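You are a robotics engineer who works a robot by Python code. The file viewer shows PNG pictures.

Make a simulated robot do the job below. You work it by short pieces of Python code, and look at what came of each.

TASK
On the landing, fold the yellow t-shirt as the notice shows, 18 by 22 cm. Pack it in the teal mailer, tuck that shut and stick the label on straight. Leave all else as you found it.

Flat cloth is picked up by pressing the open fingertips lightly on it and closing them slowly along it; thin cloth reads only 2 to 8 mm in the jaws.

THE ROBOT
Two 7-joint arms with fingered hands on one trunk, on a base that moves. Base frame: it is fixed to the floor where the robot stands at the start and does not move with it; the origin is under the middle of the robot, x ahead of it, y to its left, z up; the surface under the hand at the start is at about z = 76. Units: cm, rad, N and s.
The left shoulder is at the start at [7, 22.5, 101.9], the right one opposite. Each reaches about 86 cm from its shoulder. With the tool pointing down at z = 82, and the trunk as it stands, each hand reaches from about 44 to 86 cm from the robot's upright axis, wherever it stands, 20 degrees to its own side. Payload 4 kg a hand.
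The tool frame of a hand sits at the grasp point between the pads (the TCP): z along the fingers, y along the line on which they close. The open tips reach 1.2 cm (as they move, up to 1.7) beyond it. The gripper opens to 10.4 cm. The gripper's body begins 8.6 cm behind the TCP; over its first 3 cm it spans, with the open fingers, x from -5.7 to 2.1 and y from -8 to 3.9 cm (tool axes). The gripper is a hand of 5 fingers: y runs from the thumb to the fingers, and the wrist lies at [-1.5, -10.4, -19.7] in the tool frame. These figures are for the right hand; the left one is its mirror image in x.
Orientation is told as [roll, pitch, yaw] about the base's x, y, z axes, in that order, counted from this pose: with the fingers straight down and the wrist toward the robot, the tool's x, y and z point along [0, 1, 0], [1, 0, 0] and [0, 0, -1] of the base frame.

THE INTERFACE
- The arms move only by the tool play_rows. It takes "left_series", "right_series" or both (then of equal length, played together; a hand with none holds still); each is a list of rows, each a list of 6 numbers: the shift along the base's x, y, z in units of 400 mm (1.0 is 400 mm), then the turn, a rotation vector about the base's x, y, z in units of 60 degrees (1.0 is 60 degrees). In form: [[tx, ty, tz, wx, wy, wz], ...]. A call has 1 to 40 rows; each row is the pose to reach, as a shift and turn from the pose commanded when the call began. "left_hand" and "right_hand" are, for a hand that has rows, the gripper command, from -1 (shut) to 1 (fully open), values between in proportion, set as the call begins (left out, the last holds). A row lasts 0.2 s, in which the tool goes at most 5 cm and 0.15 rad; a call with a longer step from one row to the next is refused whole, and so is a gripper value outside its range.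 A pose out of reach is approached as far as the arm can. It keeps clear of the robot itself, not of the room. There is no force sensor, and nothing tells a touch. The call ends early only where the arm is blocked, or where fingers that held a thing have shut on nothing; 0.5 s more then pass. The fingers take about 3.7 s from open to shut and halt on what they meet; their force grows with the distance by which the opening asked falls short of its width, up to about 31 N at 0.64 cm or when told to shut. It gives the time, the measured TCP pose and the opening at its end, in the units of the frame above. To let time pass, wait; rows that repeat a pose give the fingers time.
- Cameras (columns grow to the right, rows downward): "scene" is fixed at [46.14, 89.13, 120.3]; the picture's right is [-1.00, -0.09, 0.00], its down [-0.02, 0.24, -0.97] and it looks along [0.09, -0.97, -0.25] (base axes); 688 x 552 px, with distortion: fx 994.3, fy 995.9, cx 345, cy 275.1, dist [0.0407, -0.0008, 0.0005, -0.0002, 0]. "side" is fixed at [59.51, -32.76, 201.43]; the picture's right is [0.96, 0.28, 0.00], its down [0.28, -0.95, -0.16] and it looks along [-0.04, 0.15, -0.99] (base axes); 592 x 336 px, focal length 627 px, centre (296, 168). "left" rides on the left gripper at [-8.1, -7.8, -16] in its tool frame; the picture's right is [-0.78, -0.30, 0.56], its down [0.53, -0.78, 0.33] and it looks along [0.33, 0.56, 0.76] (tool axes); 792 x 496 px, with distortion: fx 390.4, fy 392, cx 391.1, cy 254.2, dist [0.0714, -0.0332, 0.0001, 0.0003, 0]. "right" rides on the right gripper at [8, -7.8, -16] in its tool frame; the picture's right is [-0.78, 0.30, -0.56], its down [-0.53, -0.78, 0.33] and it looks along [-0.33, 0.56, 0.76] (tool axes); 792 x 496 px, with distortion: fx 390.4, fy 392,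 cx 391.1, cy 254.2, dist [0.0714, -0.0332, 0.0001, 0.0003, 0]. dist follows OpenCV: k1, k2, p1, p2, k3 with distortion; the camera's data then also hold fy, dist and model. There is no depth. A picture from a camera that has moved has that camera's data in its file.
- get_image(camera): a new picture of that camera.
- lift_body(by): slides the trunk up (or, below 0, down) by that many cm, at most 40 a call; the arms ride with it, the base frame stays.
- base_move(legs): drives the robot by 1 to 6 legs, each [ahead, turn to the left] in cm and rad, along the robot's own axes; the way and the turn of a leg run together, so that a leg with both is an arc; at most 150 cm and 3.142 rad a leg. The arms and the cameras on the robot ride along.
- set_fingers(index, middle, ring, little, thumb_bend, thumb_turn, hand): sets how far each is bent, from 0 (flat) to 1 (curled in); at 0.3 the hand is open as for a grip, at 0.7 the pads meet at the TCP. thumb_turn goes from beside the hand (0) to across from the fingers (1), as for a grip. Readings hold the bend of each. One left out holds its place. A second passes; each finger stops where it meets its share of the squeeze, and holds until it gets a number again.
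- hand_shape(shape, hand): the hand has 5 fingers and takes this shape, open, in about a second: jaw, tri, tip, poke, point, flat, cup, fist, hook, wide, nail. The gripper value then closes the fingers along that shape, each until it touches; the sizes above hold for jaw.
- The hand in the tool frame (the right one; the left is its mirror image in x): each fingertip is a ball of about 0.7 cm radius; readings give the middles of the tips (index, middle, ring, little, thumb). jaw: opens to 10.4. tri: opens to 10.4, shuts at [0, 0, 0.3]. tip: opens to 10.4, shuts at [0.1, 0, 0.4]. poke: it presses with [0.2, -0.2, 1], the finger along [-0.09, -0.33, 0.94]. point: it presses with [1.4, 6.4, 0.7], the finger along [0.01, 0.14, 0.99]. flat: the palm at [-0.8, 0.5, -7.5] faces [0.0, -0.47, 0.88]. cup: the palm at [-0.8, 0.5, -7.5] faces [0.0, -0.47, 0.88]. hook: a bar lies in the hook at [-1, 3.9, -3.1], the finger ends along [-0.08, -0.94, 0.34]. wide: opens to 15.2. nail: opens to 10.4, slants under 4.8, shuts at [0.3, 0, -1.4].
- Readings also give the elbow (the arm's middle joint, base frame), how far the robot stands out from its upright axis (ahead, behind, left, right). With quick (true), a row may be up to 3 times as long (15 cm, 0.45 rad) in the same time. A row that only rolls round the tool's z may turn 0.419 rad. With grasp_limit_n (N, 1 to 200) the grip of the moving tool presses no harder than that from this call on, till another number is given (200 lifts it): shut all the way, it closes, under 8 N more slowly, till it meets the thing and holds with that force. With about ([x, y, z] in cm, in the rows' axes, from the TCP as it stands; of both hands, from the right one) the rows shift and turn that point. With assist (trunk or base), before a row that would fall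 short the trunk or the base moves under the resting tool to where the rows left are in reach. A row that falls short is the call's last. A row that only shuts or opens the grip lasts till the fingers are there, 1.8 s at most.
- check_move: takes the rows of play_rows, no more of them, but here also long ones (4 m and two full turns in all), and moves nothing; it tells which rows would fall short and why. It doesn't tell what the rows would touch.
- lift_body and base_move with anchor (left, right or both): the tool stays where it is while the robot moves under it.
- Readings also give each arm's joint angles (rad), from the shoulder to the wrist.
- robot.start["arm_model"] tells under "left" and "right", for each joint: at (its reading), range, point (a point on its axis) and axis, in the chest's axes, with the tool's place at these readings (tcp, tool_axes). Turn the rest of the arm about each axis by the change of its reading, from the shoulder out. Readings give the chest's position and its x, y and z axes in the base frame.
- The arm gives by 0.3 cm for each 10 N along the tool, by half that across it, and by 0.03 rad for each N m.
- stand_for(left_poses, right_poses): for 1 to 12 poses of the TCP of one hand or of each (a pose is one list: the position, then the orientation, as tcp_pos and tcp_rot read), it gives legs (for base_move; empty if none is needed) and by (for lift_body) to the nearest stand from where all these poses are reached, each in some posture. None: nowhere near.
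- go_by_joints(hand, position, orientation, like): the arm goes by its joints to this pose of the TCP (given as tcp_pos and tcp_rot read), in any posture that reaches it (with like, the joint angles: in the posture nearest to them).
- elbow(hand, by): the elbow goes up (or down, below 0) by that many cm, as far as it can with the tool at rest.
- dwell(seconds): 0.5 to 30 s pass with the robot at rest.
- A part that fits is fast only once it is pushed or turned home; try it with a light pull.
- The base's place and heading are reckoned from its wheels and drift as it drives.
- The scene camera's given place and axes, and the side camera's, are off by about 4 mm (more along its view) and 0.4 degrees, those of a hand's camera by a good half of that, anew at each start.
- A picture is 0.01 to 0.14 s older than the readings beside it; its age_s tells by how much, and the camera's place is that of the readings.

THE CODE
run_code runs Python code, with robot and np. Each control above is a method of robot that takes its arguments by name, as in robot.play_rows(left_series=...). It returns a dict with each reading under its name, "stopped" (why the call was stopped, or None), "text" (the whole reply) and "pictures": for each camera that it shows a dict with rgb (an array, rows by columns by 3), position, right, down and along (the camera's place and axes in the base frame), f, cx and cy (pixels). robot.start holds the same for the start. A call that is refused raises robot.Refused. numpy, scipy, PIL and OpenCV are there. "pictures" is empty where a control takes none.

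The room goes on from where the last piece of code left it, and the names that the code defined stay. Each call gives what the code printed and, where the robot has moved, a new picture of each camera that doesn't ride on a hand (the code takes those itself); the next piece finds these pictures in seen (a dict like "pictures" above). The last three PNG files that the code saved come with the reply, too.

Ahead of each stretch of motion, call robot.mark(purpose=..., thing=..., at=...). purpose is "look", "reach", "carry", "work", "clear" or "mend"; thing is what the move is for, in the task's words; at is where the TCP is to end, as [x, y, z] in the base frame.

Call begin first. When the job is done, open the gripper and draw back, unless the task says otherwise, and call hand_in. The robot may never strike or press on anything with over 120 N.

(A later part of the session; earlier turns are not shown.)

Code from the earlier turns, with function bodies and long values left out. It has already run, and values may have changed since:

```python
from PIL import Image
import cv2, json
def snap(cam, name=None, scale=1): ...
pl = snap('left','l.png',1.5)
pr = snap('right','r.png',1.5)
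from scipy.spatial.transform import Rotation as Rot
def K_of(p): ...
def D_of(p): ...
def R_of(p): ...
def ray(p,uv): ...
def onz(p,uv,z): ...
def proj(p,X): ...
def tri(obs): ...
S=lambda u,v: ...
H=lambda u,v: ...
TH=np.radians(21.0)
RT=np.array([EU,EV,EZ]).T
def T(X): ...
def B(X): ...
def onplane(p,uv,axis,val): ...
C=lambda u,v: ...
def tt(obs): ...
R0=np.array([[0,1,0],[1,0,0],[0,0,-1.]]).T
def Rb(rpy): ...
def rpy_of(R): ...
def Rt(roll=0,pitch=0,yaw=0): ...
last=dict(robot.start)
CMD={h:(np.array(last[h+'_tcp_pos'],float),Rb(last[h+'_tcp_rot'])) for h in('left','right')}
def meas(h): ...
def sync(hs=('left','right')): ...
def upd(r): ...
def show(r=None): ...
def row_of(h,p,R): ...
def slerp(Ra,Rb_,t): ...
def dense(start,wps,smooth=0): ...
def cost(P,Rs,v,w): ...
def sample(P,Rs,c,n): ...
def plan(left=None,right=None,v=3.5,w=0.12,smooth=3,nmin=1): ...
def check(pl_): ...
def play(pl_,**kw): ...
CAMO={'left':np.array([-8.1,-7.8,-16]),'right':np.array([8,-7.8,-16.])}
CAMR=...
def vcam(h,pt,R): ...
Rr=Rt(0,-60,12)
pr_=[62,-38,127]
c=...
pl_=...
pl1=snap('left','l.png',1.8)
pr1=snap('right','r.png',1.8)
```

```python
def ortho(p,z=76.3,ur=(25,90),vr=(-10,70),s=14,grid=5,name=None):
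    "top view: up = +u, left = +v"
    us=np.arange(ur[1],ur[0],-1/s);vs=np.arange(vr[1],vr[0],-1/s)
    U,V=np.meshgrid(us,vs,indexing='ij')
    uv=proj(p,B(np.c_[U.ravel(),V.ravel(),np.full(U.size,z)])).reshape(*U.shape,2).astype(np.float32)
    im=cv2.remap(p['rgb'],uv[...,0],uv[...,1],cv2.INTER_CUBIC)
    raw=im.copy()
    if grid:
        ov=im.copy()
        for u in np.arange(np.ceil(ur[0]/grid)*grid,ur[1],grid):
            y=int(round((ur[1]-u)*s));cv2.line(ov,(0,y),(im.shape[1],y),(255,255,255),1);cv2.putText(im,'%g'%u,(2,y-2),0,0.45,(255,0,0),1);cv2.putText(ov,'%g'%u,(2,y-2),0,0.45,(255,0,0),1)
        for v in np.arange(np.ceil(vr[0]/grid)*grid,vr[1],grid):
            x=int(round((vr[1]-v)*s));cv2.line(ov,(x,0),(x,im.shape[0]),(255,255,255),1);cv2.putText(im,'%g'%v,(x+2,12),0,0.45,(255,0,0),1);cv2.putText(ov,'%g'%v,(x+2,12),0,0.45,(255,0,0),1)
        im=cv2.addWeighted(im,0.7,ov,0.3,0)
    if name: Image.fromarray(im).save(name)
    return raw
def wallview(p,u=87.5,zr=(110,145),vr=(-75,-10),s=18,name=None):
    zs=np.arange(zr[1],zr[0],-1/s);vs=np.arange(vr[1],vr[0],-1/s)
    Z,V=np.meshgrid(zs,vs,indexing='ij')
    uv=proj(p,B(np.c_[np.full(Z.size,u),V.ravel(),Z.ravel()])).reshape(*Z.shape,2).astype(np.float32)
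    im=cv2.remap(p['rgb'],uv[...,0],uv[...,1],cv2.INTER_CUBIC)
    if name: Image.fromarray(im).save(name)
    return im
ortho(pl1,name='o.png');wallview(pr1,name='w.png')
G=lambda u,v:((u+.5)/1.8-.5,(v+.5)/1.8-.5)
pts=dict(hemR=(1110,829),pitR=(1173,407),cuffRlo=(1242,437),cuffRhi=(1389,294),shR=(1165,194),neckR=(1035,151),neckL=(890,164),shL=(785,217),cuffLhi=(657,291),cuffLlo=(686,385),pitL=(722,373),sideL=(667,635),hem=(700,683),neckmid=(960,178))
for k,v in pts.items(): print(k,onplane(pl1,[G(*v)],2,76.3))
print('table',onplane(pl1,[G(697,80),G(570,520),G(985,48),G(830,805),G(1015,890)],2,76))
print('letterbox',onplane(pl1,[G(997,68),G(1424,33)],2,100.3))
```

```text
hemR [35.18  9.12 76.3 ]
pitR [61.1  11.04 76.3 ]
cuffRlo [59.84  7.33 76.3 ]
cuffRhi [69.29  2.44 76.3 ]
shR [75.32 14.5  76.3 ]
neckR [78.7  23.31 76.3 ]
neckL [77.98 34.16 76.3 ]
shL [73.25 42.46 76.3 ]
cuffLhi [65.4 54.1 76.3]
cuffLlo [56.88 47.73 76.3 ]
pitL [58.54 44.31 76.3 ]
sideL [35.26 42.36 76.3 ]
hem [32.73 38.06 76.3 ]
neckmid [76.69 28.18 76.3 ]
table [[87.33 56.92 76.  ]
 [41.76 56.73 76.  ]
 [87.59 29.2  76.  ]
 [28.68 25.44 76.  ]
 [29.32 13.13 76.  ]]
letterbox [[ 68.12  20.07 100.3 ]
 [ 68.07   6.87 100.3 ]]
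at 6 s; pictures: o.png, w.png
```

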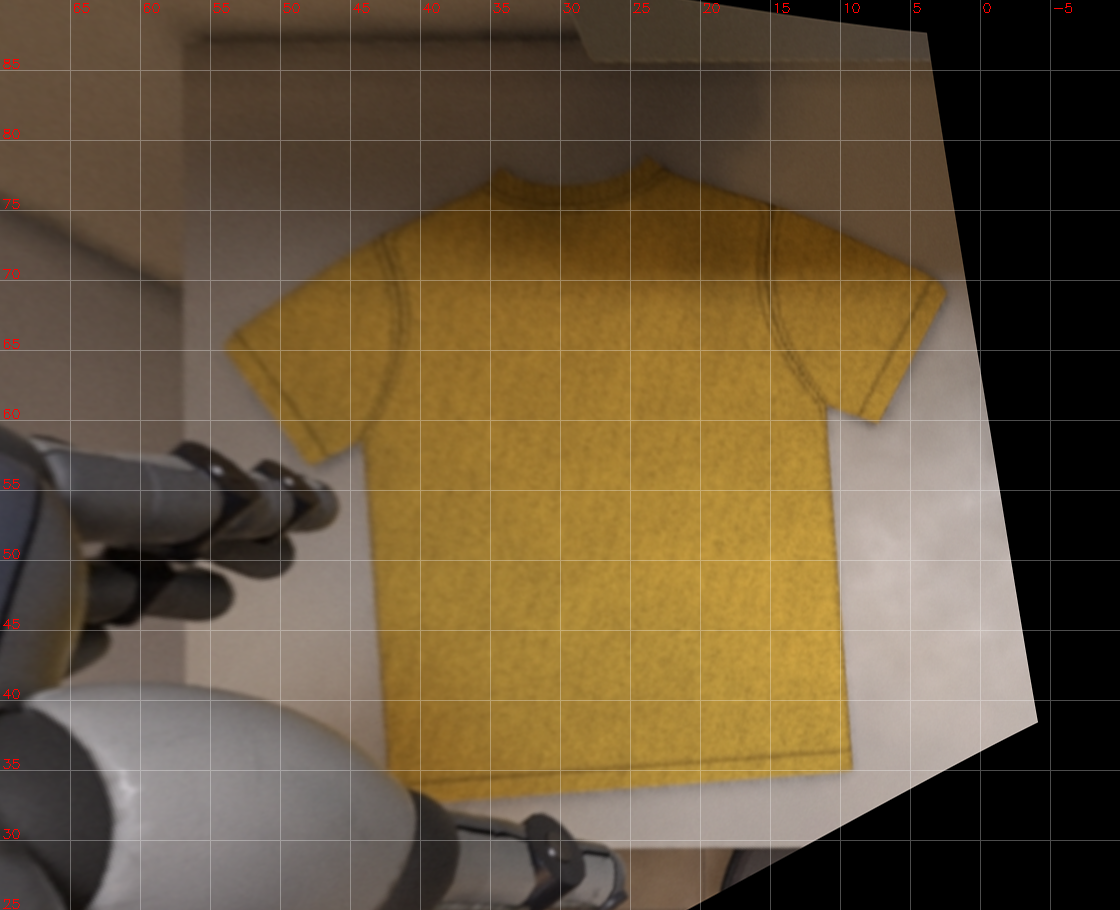

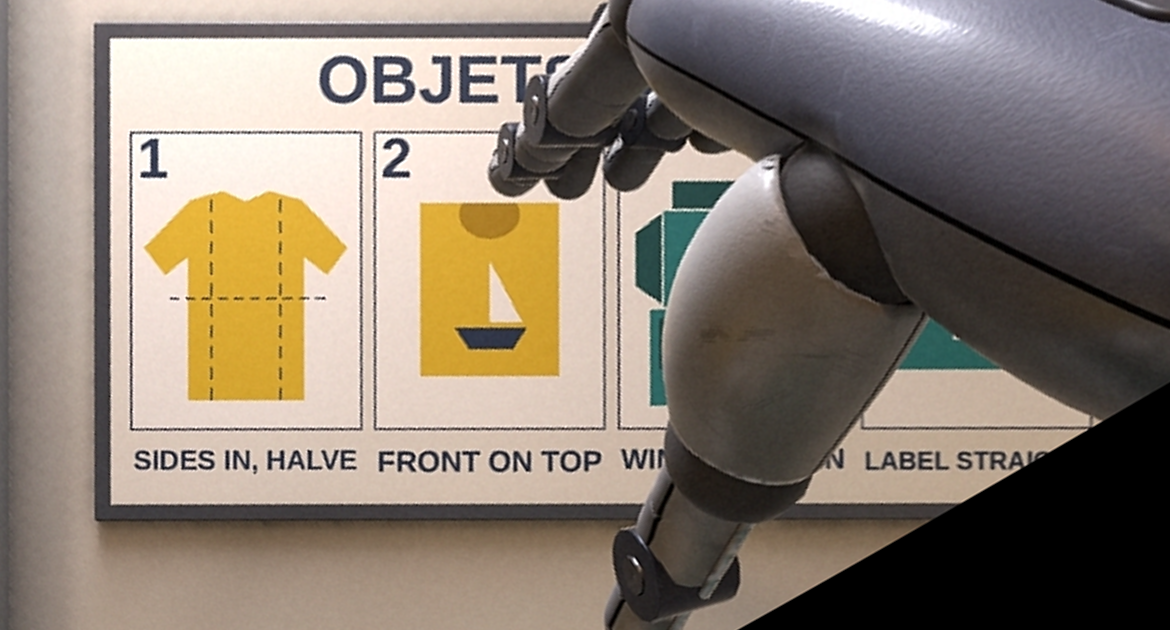

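```python
pt,R=[54,-48,121],Rt(0,-48,-16)
c=vcam('right',pt,R);print(T(c['position']),proj(c,B([[87.5,-44,116],[87.5,-73,116],[87.5,-44,144],[87.5,-73,144]])))
pl_=plan(right=[(pt,R)])
r=check(pl_)
if 'every row' in r['text']:
    robot.mark(purpose='look',thing='the notice',at=B(pt).tolist())
    play(pl_);show()
    pr2=snap('right','r.png',1.8);wallview(pr2,name='w.png')
```

```text
[ 39.76 -35.59 125.91] [[210.62 183.04]
 [389.09 284.39]
 [355.55 -39.31]
 [500.54 134.34]]
5 rows: every row is in reach
right fingertips at the last pose, as now bent (base frame): [[71.6, -24.5, 125.2], [71.9, -26.2, 125.3], [71.8, -27.9, 125.5], [70.4, -29.5, 126.6], [63.8, -25.8, 116.6]]
stopped: None clock 7.7 base [0.07, 0.2, 0.001] chest z 119.86
  left T [ 45.01  20.01 112.06] rpy [-0.2 10.  44.8] err [0.01 0.01 0.06] w 10.38 elbow [ 32.03  45.76 126.5 ] q [ 2.44  1.34 -1.96  2.37  1.61 -2.01  2.05]
  right T [ 54.04 -48.04 121.1 ] rpy [ -0.1 -48.1 -16. ] err [ 0.04 -0.04  0.1 ] w 10.38 elbow [ 12.27 -48.95 103.8 ] q [ 0.87  0.62 -0.31  1.91  0.4  -1.08  0.45]
at 8 s; pictures: scene, side, r.png, w.png
```

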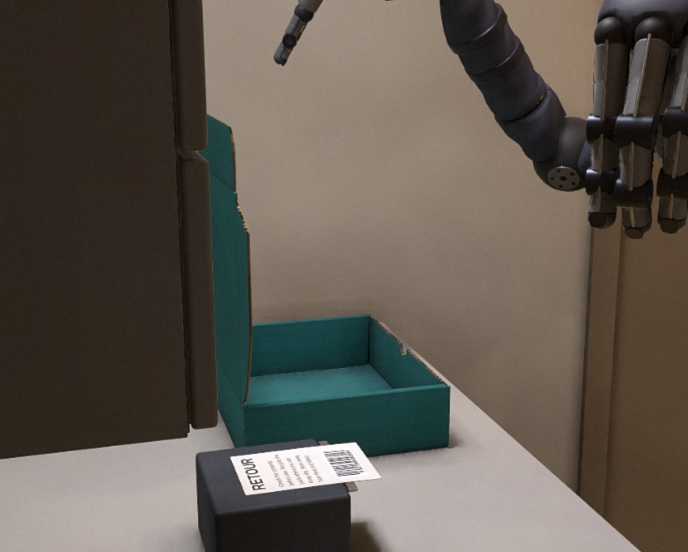

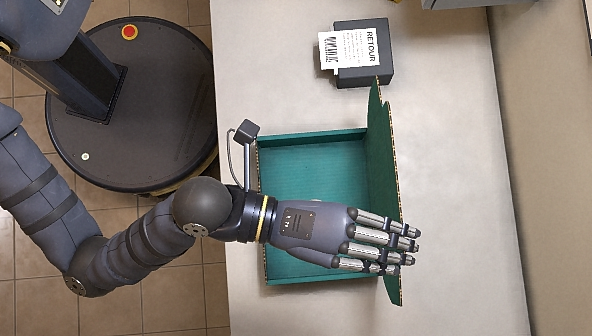

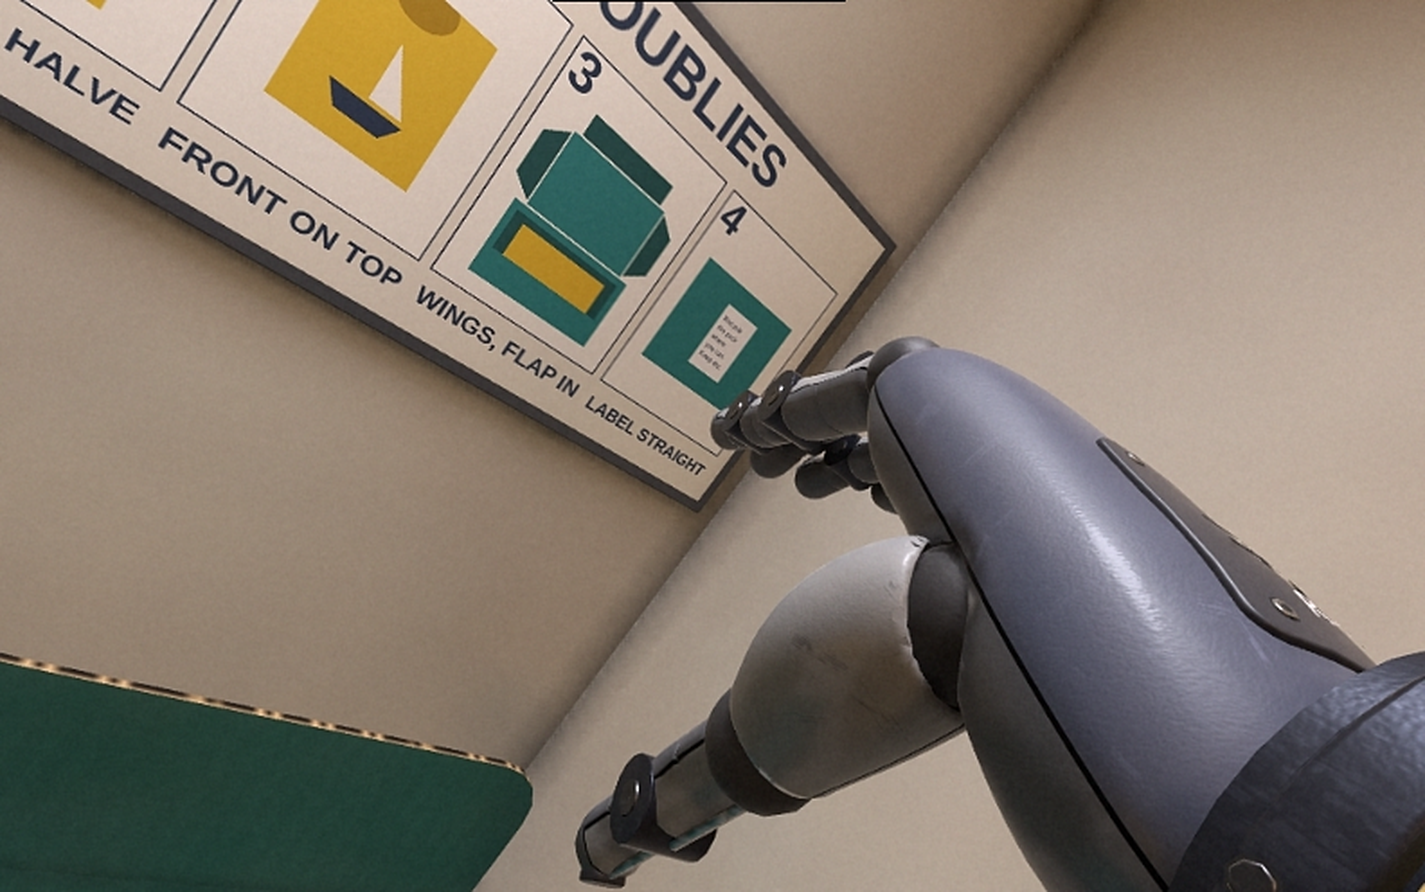

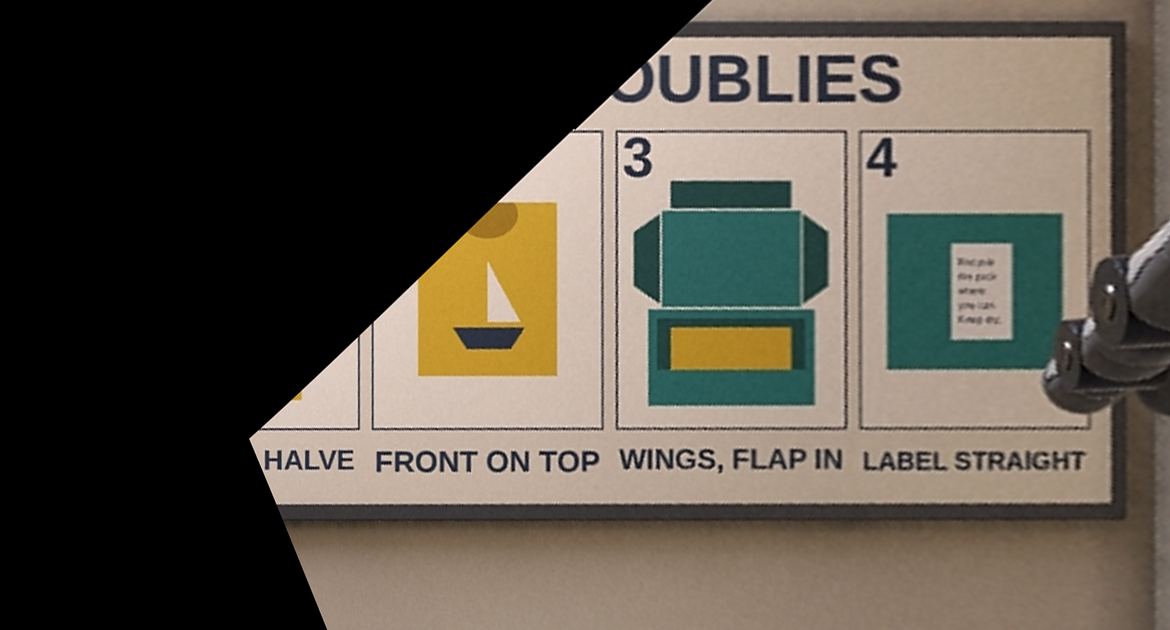

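```python
print('left wall corner',onplane(pl1,[G(330,0),G(645,250)],0,88))
print('floor',onplane(pl1,[G(600,765),G(560,830),G(548,890),G(620,822),G(730,890),G(600,890)],2,0))
from scipy.optimize import least_squares
AM=robot.start['arm_model']
def rodr(a,t):
    a=a/np.linalg.norm(a);Kx=np.array([[0,-a[2],a[1]],[a[2],0,-a[0]],[-a[1],a[0],0]])
    return np.eye(3)+np.sin(t)*Kx+(1-np.cos(t))*Kx@Kx
AMN={h:{k:np.array(v,float) for k,v in AM[h].items()} for h in AM}
def fk(h,q):
    m=AMN[h];R=np.eye(3);t=np.zeros(3);pts=[];ax=[]
    for i in range(7):
        p=m['point'][i];pts.append(R@p+t);ax.append(R@m['axis'][i])
        Ri=rodr(m['axis'][i],q[i]-m['at'][i]);t=t+R@(p-Ri@p);R=R@Ri
    return R@m['tcp']+t,R@m['tool_axes'].T,np.array(pts),np.array(ax)
for h in('left','right'):
    p,R,pts,ax=fk(h,last[h+'_joint angles']);print(h,p+last['chest position'],last[h+'_tcp_pos'],pts[3]+last['chest position'],last[h+'_elbow'],np.degrees(Rot.from_matrix(R@meas(h)[1].T).magnitude()))
def chest(st):
    "st=(u,v,heading deg in table frame,chest z) -> position, rotation in the base frame"
    return B([st[0],st[1],st[3]]),RT@Rot.from_euler('z',st[2],degrees=True).as_matrix()
def cur_st():
    c=T(last['chest position']);return (c[0],c[1],np.degrees(last['robot x, y, heading'][2]-TH),c[2])
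def ik(h,pt,R,st,q0,iters=60,center=0.0):
    c,Rc=chest(st);pl=Rc.T@(B(pt)-c);Rl=Rc.T@R
    lo,hi=AMN[h]['range'].T;q=np.array(q0,float);mid=(lo+hi)/2;half=(hi-lo)/2
    for it in range(iters):
        p,Rq,pts,ax=fk(h,q)
        e=np.r_[pl-p,20*Rot.from_matrix(Rl@Rq.T).as_rotvec()]
        J=np.r_[np.cross(ax,p-pts).T,20*ax.T]
        Jp=J.T@np.linalg.inv(J@J.T+1.0*np.eye(6))
        dq=Jp@e
        if center and it<iters-5:
            x=(q-mid)/half;dq+=(np.eye(7)-np.linalg.pinv(J)@J)@(-center*x**5/half)
        s=np.abs(dq).max()
        if s>0.3:dq*=0.3/s
        q=np.clip(q+dq,lo,hi)
        if not center and np.linalg.norm(e)<0.02:break
    p,Rq,pts,ax=fk(h,q);e=np.linalg.norm(np.r_[pl-p,20*Rot.from_matrix(Rl@Rq.T).as_rotvec()])
    return q,e,min((q-lo).min(),(hi-q).min()),T(pts@Rc.T+c)
QN={'left':[1.0,0.9,-0.9,1.7,1.0,-1.2,0.8],'right':[1.0,0.9,-0.9,1.7,1.0,-1.2,0.8]}
def rep(h,pt,R,st,q0=None):
    q,e,m,pts=ik(h,pt,R,st,q0 if q0 is not None else QN[h],center=0.5)
    print('  %s %s err %.2f margin %.2f elbow %s wrist %s q %s'%(h,np.round(pt,1),e,m,pts[3].round(0),pts[5].round(0),q.round(2)));return q
def Rl(yaw,lean=0,pitch=0,tilt=0):
    "yaw about z; then lean about the table's v (wrist toward robot >0), tilt about the table's u (wrist to the right >0); pitch about the tool's x (fingers forward >0)"
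    return RT@Rot.from_euler('x',tilt,degrees=True).as_matrix()@Rot.from_euler('y',-lean,degrees=True).as_matrix()@Rot.from_euler('z',yaw,degrees=True).as_matrix()@Rot.from_euler('y',-pitch,degrees=True).as_matrix()@R0
for st in [(0,25,0,118),(-5,25,0,118),(-3,15,12,118),(0,10,20,115)]:
    print(st)
    rep('right',[66,6,77],Rl(65,20),st);rep('right',[64,34,78],Rl(80,10),st)
    rep('left',[37.5,11,77],Rl(-86),st);rep('left',[36.6,23,78],Rl(-86),st)
    rep('left',[62.5,50.5,77],Rl(-60),st);rep('left',[64.7,22,78],Rl(-70,20),st)
    rep('right',[35.2,40.6,77],Rl(94),st);rep('right',[36.2,28,78],Rl(94),st)
    rep('right',[76,22,77],Rl(4,0,5,15),st);rep('left',[75,36,77],Rl(-20),st)
    rep('right',[37,19,79],Rl(24,0,-20),st);rep('left',[36,33,79],Rl(-16,0,-20),st)
```

```text
left wall corner [[88.   95.88 91.99]
 [88.   95.54 32.21]]
floor [[-12.1   94.96   0.  ]
 [-27.98 100.14   0.  ]
 [-39.63  98.8    0.  ]
 [-19.89  86.46   0.  ]
 [-19.55  60.08   0.  ]
 [-33.37  86.65   0.  ]]
left [ 34.82  34.83 112.08] [34.85, 34.81, 112.06] [ 13.55  54.26 126.51] [13.5, 54.2, 126.5] 0.10257217147374326
right [ 67.63 -25.5  121.21] [67.67, -25.48, 121.1] [ 28.99 -41.28 103.87] [29.0, -41.3, 103.8] 0.11764173568083541
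(0, 25, 0, 118)
  right [66  6 77] err 0.00 margin 1.03 elbow [ 28. -15. 100.] wrist [56. -4. 94.] q [ 0.82  0.63 -0.99  1.2   1.46 -0.67 -1.06]
  right [64 34 78] err 0.00 margin 0.40 elbow [ 36.   4. 103.] wrist [60. 23. 97.] q [ 1.08  0.   -1.25  0.77  1.4  -0.82 -0.91]
  left [37.5 11.  77. ] err 0.00 margin 0.59 elbow [32. 52. 96.] wrist [38. 22. 97.] q [ 0.84  0.19 -1.41  1.67  0.93 -0.99 -0.12]
  left [36.6 23.  78. ] err 0.00 margin 0.56 elbow [27. 63. 97.] wrist [37. 34. 98.] q [ 0.76  0.54 -1.31  1.96  1.01 -1.   -0.24]
  left [62.5 50.5 77. ] err 0.00 margin 0.97 elbow [ 28.  66. 101.] wrist [59. 60. 97.] q [ 0.87  0.65 -0.91  1.06  1.54 -1.03 -0.97]
  left [64.7 22.  78. ] err 0.00 margin 0.66 elbow [ 34.  54. 100.] wrist [56. 32. 96.] q [ 0.98  0.26 -1.27  1.15  1.05 -0.63 -0.52]
  right [35.2 40.6 77. ] err 0.00 margin 0.54 elbow [32. -0. 96.] wrist [37. 30. 97.] q [ 0.84  0.14 -1.44  1.65  1.   -1.   -0.24]
  right [36.2 28.  78. ] err 0.00 margin 0.61 elbow [ 29. -12.  97.] wrist [38. 18. 98.] q [ 0.79  0.5  -1.33  1.91  1.12 -1.02 -0.41]
  right [76 22 77] err 0.00 margin 0.43 elbow [ 37.   3. 103.] wrist [64. 15. 94.] q [ 1.08  0.03 -1.17  0.51  0.85 -0.54  0.59]
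  left [75 36 77] err 0.00 margin 0.50 elbow [ 37.  50. 104.] wrist [66. 41. 97.] q [ 1.11  0.13 -1.13  0.53  1.01 -0.72  0.02]
  right [37 19 79] err 0.00 margin 0.41 elbow [ 31. -14. 103.] wrist [ 35.  16. 101.] q [ 1.03  0.6  -1.58  2.1   0.76 -1.4   1.13]
  left [36 33 79] err 0.00 margin 0.35 elbow [ 30.  66. 104.] wrist [ 33.  35. 101.] q [ 1.02  0.66 -1.59  2.16  0.73 -1.43  1.27]
(-5, 25, 0, 118)
  right [66  6 77] err 0.00 margin 0.84 elbow [ 26. -10. 100.] wrist [56. -4. 94.] q [ 0.9   0.45 -0.88  0.88  1.51 -0.76 -1.28]
  right [64 34 78] err 1.55 margin 0.00 elbow [ 31.  14. 108.] wrist [59. 23. 97.] q [ 1.21 -0.32 -1.03  0.03  1.57 -0.85 -1.44]
  left [37.5 11.  77. ] err 0.00 margin 0.56 elbow [28. 51. 98.] wrist [38. 22. 97.] q [ 0.9   0.16 -1.39  1.51  1.07 -0.95 -0.27]
  left [36.6 23.  78. ] err 0.00 margin 0.72 elbow [24. 62. 98.] wrist [37. 34. 98.] q [ 0.82  0.5  -1.29  1.79  1.15 -0.99 -0.38]
  left [62.5 50.5 77. ] err 0.00 margin 0.63 elbow [ 28.  61. 103.] wrist [59. 60. 97.] q [ 1.    0.46 -0.86  0.67  1.53 -1.1  -1.17]
  left [64.7 22.  78. ] err 0.00 margin 0.52 elbow [ 31.  50. 102.] wrist [56. 32. 96.] q [ 1.04  0.12 -1.23  0.82  1.29 -0.61 -0.84]
  right [35.2 40.6 77. ] err 0.00 margin 0.52 elbow [28.  1. 98.] wrist [37. 30. 97.] q [ 0.9   0.12 -1.41  1.49  1.14 -0.97 -0.4 ]
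  right [36.2 28.  78. ] err 0.00 margin 0.77 elbow [ 25. -10.  98.] wrist [38. 18. 98.] q [ 0.85  0.46 -1.3   1.74  1.25 -1.02 -0.55]
  right [76 22 77] err 4.98 margin 0.00 elbow [ 31.  10. 105.] wrist [59. 15. 92.] q [ 1.15 -0.18 -1.46  0.03  1.57 -0.39  0.11]
  left [75 36 77] err 4.80 margin 0.00 elbow [ 33.  43. 107.] wrist [61. 41. 95.] q [ 1.2  -0.09 -1.32  0.03  1.51 -0.59 -0.37]
  right [37 19 79] err 0.00 margin 0.57 elbow [ 27. -14. 104.] wrist [ 35.  16. 101.] q [ 1.06  0.57 -1.53  1.94  0.84 -1.34  1.  ]
  left [36 33 79] err 0.00 margin 0.50 elbow [ 26.  65. 104.] wrist [ 33.  35. 101.] q [ 1.05  0.63 -1.54  2.01  0.8  -1.38  1.15]
(-3, 15, 12, 118)
  right [66  6 77] err 0.00 margin 1.14 elbow [ 32. -22. 101.] wrist [56. -4. 94.] q [ 0.83  0.74 -1.09  1.3   1.26 -0.54 -0.67]
  right [64 34 78] err 0.00 margin 0.36 elbow [ 37.   4. 104.] wrist [60. 23. 97.] q [ 1.12 -0.05 -1.19  0.53  1.4  -0.77 -0.9 ]
  left [37.5 11.  77. ] err 0.00 margin 0.61 elbow [23. 49. 97.] wrist [38. 22. 97.] q [ 0.88  0.21 -1.39  1.59  1.18 -1.   -0.48]
  left [36.6 23.  78. ] err 0.00 margin 0.74 elbow [18. 58. 99.] wrist [37. 34. 98.] q [ 0.84  0.53 -1.29  1.77  1.32 -1.04 -0.66]
  left [62.5 50.5 77. ] err 2.72 margin 0.30 elbow [ 27.  51. 105.] wrist [56. 59. 97.] q [ 1.13  0.26 -0.91  0.33  1.58 -1.17 -1.46]
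  left [64.7 22.  78. ] err 0.00 margin 0.43 elbow [ 28.  44. 102.] wrist [56. 32. 96.] q [ 1.05  0.03 -1.19  0.72  1.48 -0.7  -1.18]
  right [35.2 40.6 77. ] err 0.00 margin 0.48 elbow [34. -1. 98.] wrist [37. 30. 97.] q [ 0.91  0.08 -1.41  1.44  1.   -0.93 -0.15]
  right [36.2 28.  78. ] err 0.00 margin 0.71 elbow [ 33. -13.  98.] wrist [38. 18. 98.] q [ 0.82  0.44 -1.31  1.8   1.03 -0.98 -0.22]
  right [76 22 77] err 0.00 margin 0.33 elbow [ 38.   2. 104.] wrist [64. 15. 94.] q [ 1.11  0.03 -1.11  0.37  0.74 -0.53  0.73]
  left [75 36 77] err 7.98 margin 0.00 elbow [ 30.  38. 106.] wrist [59. 39. 94.] q [ 1.18 -0.17 -1.26  0.03  1.55 -0.62 -0.59]
  right [37 19 79] err 0.00 margin 0.52 elbow [ 37. -14. 104.] wrist [ 35.  16. 101.] q [ 1.1   0.52 -1.61  1.99  0.79 -1.41  1.32]
  left [36 33 79] err 0.00 margin 0.53 elbow [ 18.  62. 104.] wrist [ 33.  35. 101.] q [ 1.01  0.67 -1.47  1.98  0.85 -1.31  0.85]
(0, 10, 20, 115)
  right [66  6 77] err 0.00 margin 0.90 elbow [ 37. -28. 101.] wrist [56. -4. 94.] q [ 0.76  0.94 -1.07  1.62  0.93 -0.57 -0.19]
  right [64 34 78] err 0.00 margin 0.58 elbow [ 43.  -2. 101.] wrist [60. 23. 97.] q [ 1.1   0.18 -1.22  0.94  1.17 -0.81 -0.46]
  left [37.5 11.  77. ] err 0.00 margin 0.63 elbow [22. 48. 96.] wrist [38. 22. 97.] q [ 0.93  0.23 -1.42  1.71  1.25 -1.06 -0.51]
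  left [36.6 23.  78. ] err 0.00 margin 0.68 elbow [16. 56. 98.] wrist [37. 34. 98.] q [ 0.91  0.54 -1.31  1.83  1.43 -1.11 -0.73]
  left [62.5 50.5 77. ] err 3.67 margin 0.30 elbow [ 26.  49. 104.] wrist [55. 58. 97.] q [ 1.19  0.19 -0.95  0.33  1.59 -1.24 -1.49]
  left [64.7 22.  78. ] err 0.00 margin 0.43 elbow [ 27.  43. 100.] wrist [56. 32. 96.] q [ 1.08  0.02 -1.21  0.83  1.5  -0.78 -1.18]
  right [35.2 40.6 77. ] err 0.00 margin 0.50 elbow [40. -1. 96.] wrist [37. 30. 97.] q [ 0.96  0.1  -1.42  1.53  0.91 -0.97  0.09]
  right [36.2 28.  78. ] err 0.00 margin 0.58 elbow [ 41. -13.  95.] wrist [38. 18. 98.] q [ 0.85  0.47 -1.32  1.93  0.91 -1.04  0.06]
  right [76 22 77] err 0.00 margin 0.71 elbow [43. -7. 98.] wrist [64. 15. 94.] q [ 0.99  0.31 -1.05  0.95  0.45 -0.83  1.11]
  left [75 36 77] err 7.23 margin 0.00 elbow [ 30.  35. 105.] wrist [59. 39. 94.] q [ 1.22 -0.23 -1.2   0.03  1.5  -0.69 -0.66]
  right [37 19 79] err 0.00 margin 0.41 elbow [ 46. -12. 105.] wrist [ 35.  16. 101.] q [ 1.25  0.5  -1.72  2.1   0.87 -1.47  1.6 ]
  left [36 33 79] err 0.00 margin 0.49 elbow [ 15.  60. 103.] wrist [ 33.  35. 101.] q [ 1.1   0.69 -1.49  2.03  0.96 -1.31  0.73]
at 8 s; pictures: none, as the robot has not moved
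```

```python
def Rbase(yaw,lean=0): return Rot.from_euler('y',-lean,degrees=True).as_matrix()@Rot.from_euler('z',yaw,degrees=True).as_matrix()@R0
pl_=plan(right=[(T([44,-20,106]),Rbase(45,12))],left=[(T([42,14,106]),Rbase(-55))],v=4,w=0.135)
r=check(pl_)
st=cur_st();print(st)
for h in('left','right'):
    q=np.array(last[h+'_joint angles'])
    for p,R in pl_[h][::3]+[pl_[h][-1]]:
        q,e,m,pts=ik(h,T(p),R,st,q,center=0.3);print(h,T(p).round(0),round(e,2),round(m,2),pts[3].round(0),pts[5].round(0))
if 'every row' in r['text']:
    robot.mark(purpose='reach',thing='the yellow t-shirt',at=[44,-20,106])
    play(pl_,left_hand=0.15,right_hand=-0.1);show()
    for h in('left','right'):print(last[h+'_fingertips'],last[h+'_bend'])
    print(last['stands out'])
```

```text
16 rows: every row is in reach
left fingertips at the last pose, as now bent (base frame): [[44.8, 8.9, 105.8], [46.3, 9.8, 105.7], [47.7, 10.7, 106.1], [48.8, 11.8, 108.0], [38.6, 18.9, 105.9]]
right fingertips at the last pose, as now bent (base frame): [[47.6, -15.5, 106.6], [48.9, -16.6, 106.8], [50.0, -17.8, 107.4], [50.5, -19.0, 109.5], [40.0, -24.2, 105.1]]
(np.float64(0.035174771785822054), np.float64(0.007920570043585028), np.float64(-20.94270422048692), np.float64(119.86))
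left [ 45.  19. 112.] 0.0 0.02 [ 33.  45. 125.] [ 38.  16. 133.]
left [ 45.  15. 110.] 0.0 0.06 [ 34.  45. 125.] [ 37.  15. 131.]
left [ 45.  10. 109.] 0.0 0.03 [ 35.  44. 124.] [ 37.  14. 130.]
left [ 45.   6. 108.] 0.0 0.06 [ 36.  44. 123.] [ 38.  13. 128.]
left [ 44.   2. 107.] 0.0 0.13 [ 38.  42. 121.] [ 40.  11. 127.]
left [ 44.  -2. 106.] 0.0 0.25 [ 41.  39. 120.] [ 43.   9. 126.]
left [ 44.  -2. 106.] 0.0 0.25 [ 41.  39. 119.] [ 43.   9. 126.]
right [ 53. -47. 120.] 0.0 0.56 [ 10. -51. 105.] [ 32. -43. 126.]
right [ 49. -45. 117.] 0.0 0.45 [  6. -53. 108.] [ 29. -43. 126.]
right [ 45. -42. 114.] 0.0 0.36 [  2. -55. 110.] [ 26. -42. 126.]
right [ 41. -40. 112.] 0.0 0.28 [ -1. -56. 113.] [ 24. -41. 125.]
right [ 38. -37. 109.] 0.0 0.2 [ -2. -56. 115.] [ 22. -40. 125.]
right [ 34. -34. 106.] 0.0 0.14 [ -3. -56. 116.] [ 21. -39. 124.]
right [ 34. -34. 106.] 0.0 0.14 [ -3. -56. 116.] [ 21. -39. 124.]
stopped: None clock 11.5 base [0.07, 0.2, 0.001] chest z 119.85
  left T [ 44.18  -1.95 106.1 ] rpy [  0.1  -0.1 -75.9] err [-0.05  0.03  0.1 ] w 6.01 elbow [ 39.08  39.31 127.7 ] q [ 2.08  1.08 -1.93  2.27  1.67 -0.86  0.24]
  right T [ 33.87 -34.43 106.11] rpy [-8.8 -8.5 24.6] err [-0.04  0.01  0.11] w 4.71 elbow [  0.44 -53.83 106.8 ] q [ 0.67  1.01 -0.33  2.38  1.22 -1.42  0.16]
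[[-0.59, 3.69, 0.36], [1.06, 3.73, 0.4], [2.64, 3.76, 0.02], [4.27, 4.02, -1.19], [0.0, -3.8, 0.26]] [0.47, 0.47, 0.47, 0.47, 0.47, 1.0]
[[0.63, 3.02, 0.39], [-1.08, 3.08, 0.35], [-2.69, 3.02, -0.03], [-4.3, 3.25, -1.22], [-0.06, -3.07, 0.31]] [0.52, 0.52, 0.52, 0.52, 0.51, 1.0]
[50.0, 27.0, 58.0, 58.0]
at 12 s; pictures: scene, side
```

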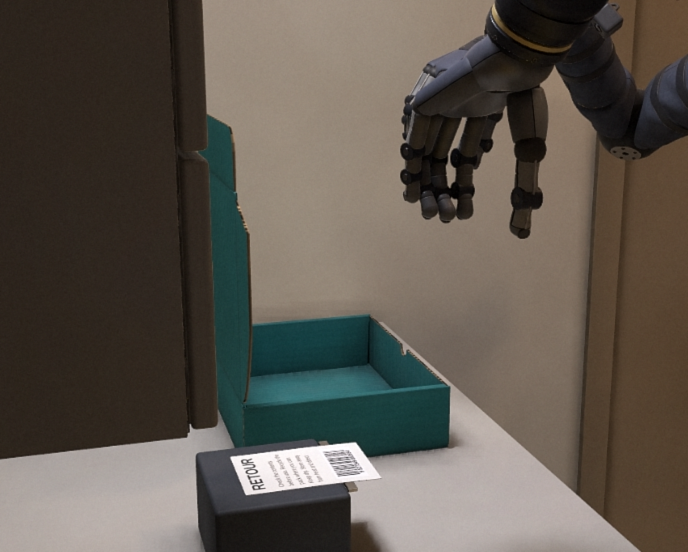

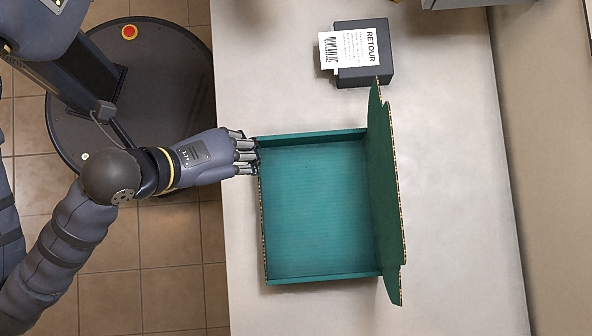

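```python
show()
pl2=snap('left','l.png',1.5); pr3=snap('right','r.png',1.5)
ps0=snap('side');pc0=snap('scene')
```

```text
stopped: None clock 11.5 base [0.07, 0.2, 0.001] chest z 119.85
  left T [ 44.18  -1.95 106.1 ] rpy [  0.1  -0.1 -75.9] err [-0.05  0.03  0.1 ] w 6.01 elbow [ 39.08  39.31 127.7 ] q [ 2.08  1.08 -1.93  2.27  1.67 -0.86  0.24]
  right T [ 33.87 -34.43 106.11] rpy [-8.8 -8.5 24.6] err [-0.04  0.01  0.11] w 4.71 elbow [  0.44 -53.83 106.8 ] q [ 0.67  1.01 -0.33  2.38  1.22 -1.42  0.16]
at 12 s; pictures: l.png, r.png
```

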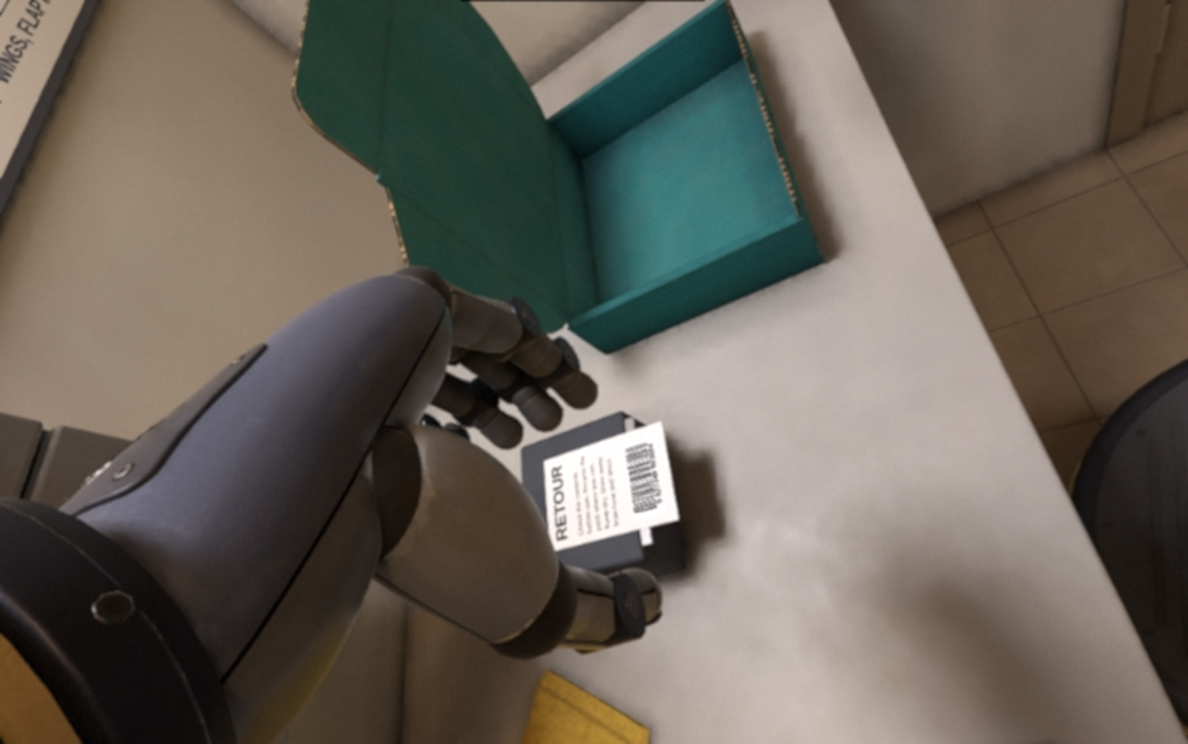

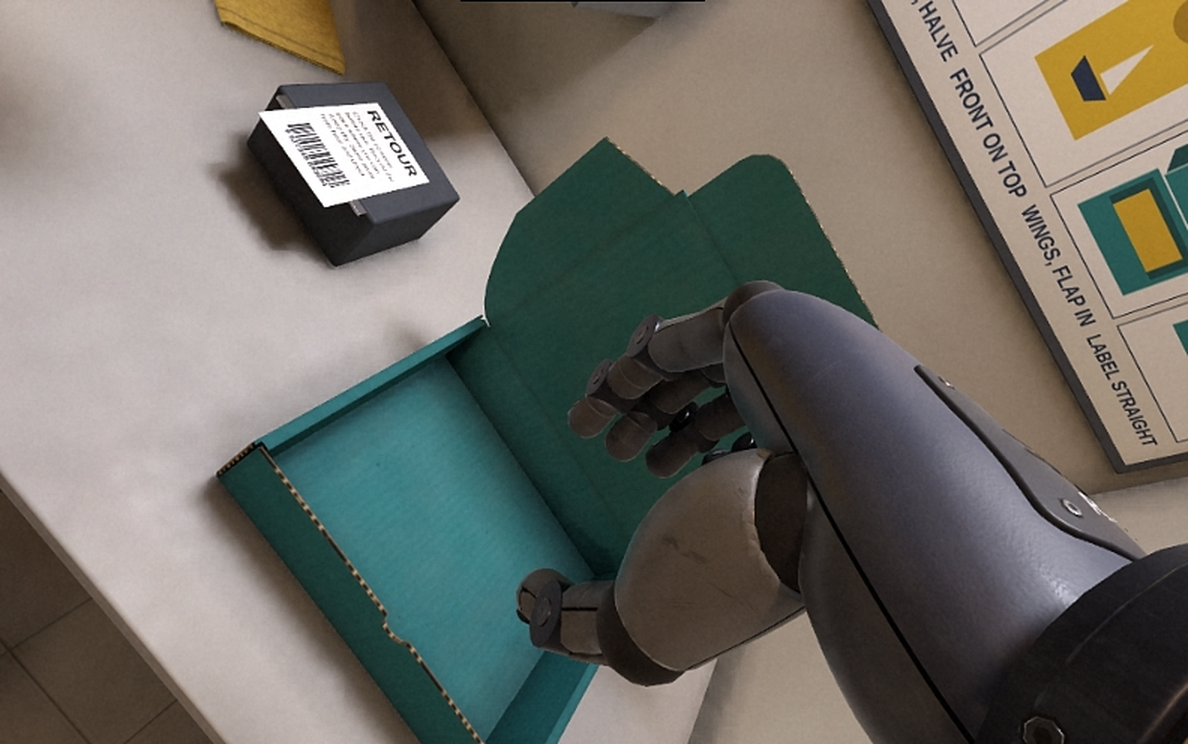

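```python
OBS={
'A':[('right',pr3,H(259,444)),('left',pl2,H(806,220)),('side',ps0,S(640,343)),('scene',pc0,(449.5,385.5))],
'B':[('right',pr3,H(218,474)),('left',pl2,H(823,261)),('scene',pc0,C(897,893))],
'C':[('right',pr3,H(482,317)),('left',pl2,H(568,323)),('left',pl,H(808,292)),('side',ps0,S(917,321))],
'D':[('right',pr3,H(260,112)),('left',pl2,H(679,520)),('scene',pc0,C(762,957)),('side',ps0,(317.7,32.3))],
'E':[('right',pr3,H(324,207)),('left',pl2,H(662,422)),('left',pl,H(757,622)),('scene',pc0,C(712,886)),('side',ps0,S(803,172))],
'F':[('right',pr3,H(429,181)),('left',pl2,H(543,460)),('left',pl,H(596,447)),('scene',pc0,C(461,913)),('side',ps0,(379,65))],
'G':[('right',pr3,H(377,102)),('scene',pc0,C(492,990)),('side',ps0,(376,28))],
'H':[('right',pr3,H(607,138)),('left',pl,H(459,96)),('side',ps0,S(944,190))],
'I':[('right',pr3,H(344,74)),('left',pl2,H(549,671)),('left',pl,H(470,622)),('left',pl1,G(1389,294))],
'J':[('right',pr,H(572,343)),('side',ps0,S(665,712))],
'K':[('right',pr3,H(335,266)),('left',pl,H(781,548)),('side',ps0,S(843,221))][:1]+[('side',ps0,S(843,221))],
}
for k,o in OBS.items():
    hh=[(p,uv) for c,p,uv in o if c in('left','right')]
    print(k,tt([(p,uv) for c,p,uv in o]), tt(hh) if len(hh)>1 else '')
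def crop(p,uv,r=25,s=8):
    M=np.array([[s,0,(r-uv[0])*s],[0,s,(r-uv[1])*s]],float)
    im=cv2.warpAffine(p['rgb'],M,(2*r*s,2*r*s),flags=cv2.INTER_CUBIC)
    cv2.drawMarker(im,(r*s,r*s),(255,0,0),cv2.MARKER_CROSS,14,1);return im
rows=[]
for k,o in OBS.items():
    ims=[crop(p,uv,10,7) for c,p,uv in o];ims+=[np.zeros_like(ims[0])]*(5-len(ims));rows.append(np.vstack(ims))
Image.fromarray(np.hstack(rows)).save('k.png')
```

```text
A (array([ 37.66, -26.15,  82.96]), array([0.2 , 0.21, 0.48, 0.28])) (array([ 37.59, -26.28,  82.71]), array([0.12, 0.12]))
B (array([ 37.56, -26.26,  76.23]), array([0.02, 0.28, 0.25])) (array([ 37.65, -26.31,  76.31]), array([0.15, 0.15]))
C (array([ 59.43, -26.17,  83.2 ]), array([0.16, 0.32, 0.33, 0.15])) (array([ 59.23, -26.1 ,  83.4 ]), array([0.21, 0.23, 0.34]))
D (array([51.59, -6.18, 83.47]), array([0.05, 0.11, 0.16, 0.28])) (array([51.45, -6.23, 83.57]), array([0., 0.]))
E (array([ 51.58, -13.67,  83.48]), array([0.17, 0.15, 0.15, 0.17, 0.26])) (array([ 51.54, -13.69,  83.47]), array([0.14, 0.11, 0.2 ]))
F (array([ 62.97, -13.75,  83.59]), array([0.13, 0.18, 0.18, 0.14, 0.28])) (array([ 62.71, -13.73,  83.87]), array([0.13, 0.12, 0.09]))
G (array([63.07, -6.1 , 83.52]), array([0.18, 0.24, 0.38])) 
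H (array([ 59.85, -21.32, 101.48]), array([0.08, 0.15, 0.14])) (array([ 60.37, -21.24, 101.27]), array([0.05, 0.05]))
I (array([68.38,  2.15, 76.83]), array([0.92, 0.49, 1.61, 0.76])) (array([68.38,  2.15, 76.83]), array([0.92, 0.49, 1.61, 0.76]))
J (array([ 37.77, -54.4 ,  82.53]), array([0.28, 0.28])) 
K (array([ 55.31, -15.62,  75.63]), array([0.05, 0.05]))
at 12 s; pictures: k.png
```

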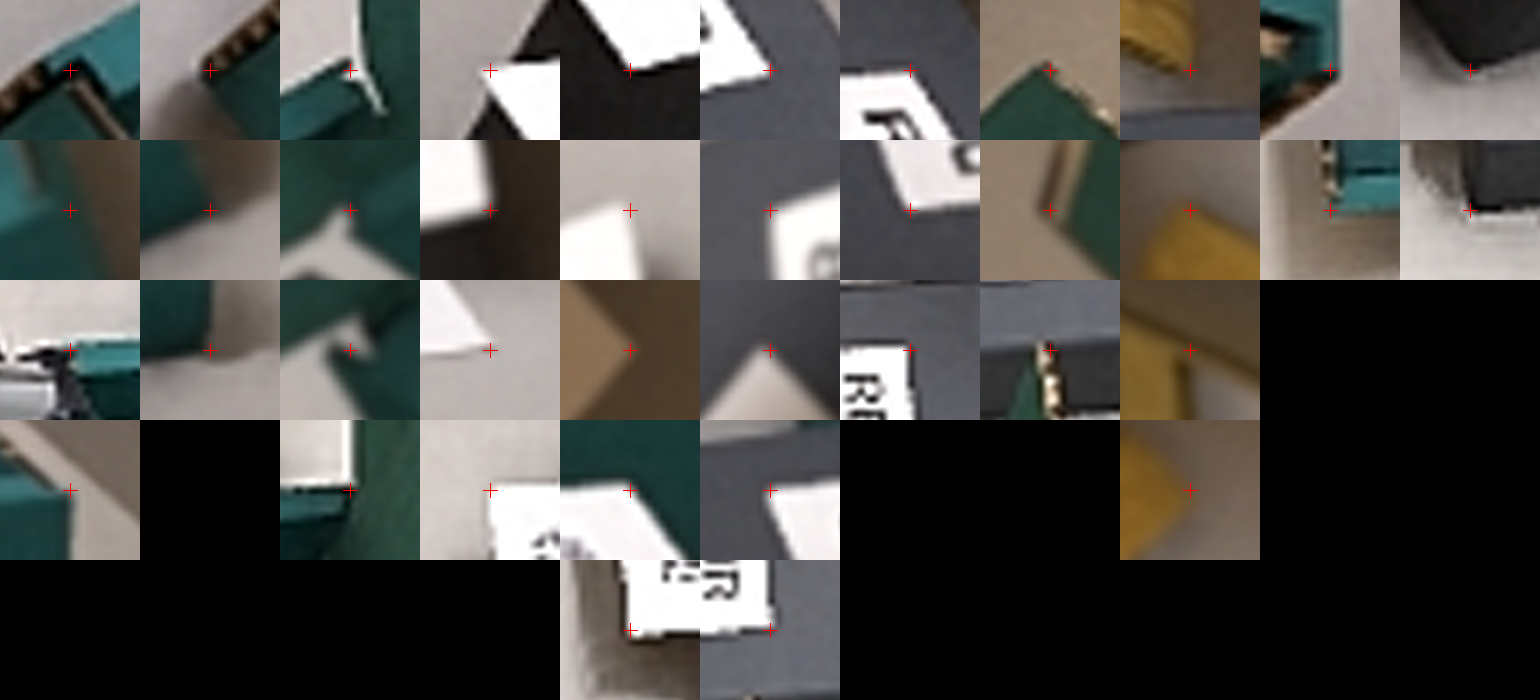

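```python
robot.mark(purpose='reach',thing='the yellow t-shirt',at=B([47.8,7.6,106]).tolist())
r=upd(robot.base_move(legs=[[0,1.836],[24.6,0],[0,-1.401]]));sync();show();print(cur_st())
pl3=snap('left','l.png',1.5); pr4=snap('right','r.png',1.5)
ortho(pr4,name='o.png')
```

```text
stopped: None clock 21.3 base [-6.85, 23.08, 0.441] chest z 119.85
  left T [ 42.9   41.15 106.05] rpy [ -0.   -0.1 -50.2] err [0. 0. 0.] w 6.01 elbow [ 20.44  76.13 127.6 ] q [ 2.08  1.08 -1.93  2.27  1.67 -0.86  0.24]
  right T [ 47.61   7.33 106.14] rpy [-8.7 -8.4 50.1] err [0. 0. 0.] w 4.71 elbow [ 25.68 -24.64 106.8 ] q [ 0.67  1.01 -0.33  2.38  1.23 -1.42  0.16]
(np.float64(2.1569336930015384), np.float64(23.840499932761368), np.float64(4.267438765269303), np.float64(119.85))
at 21 s; pictures: scene, side, l.png, r.png, o.png
```

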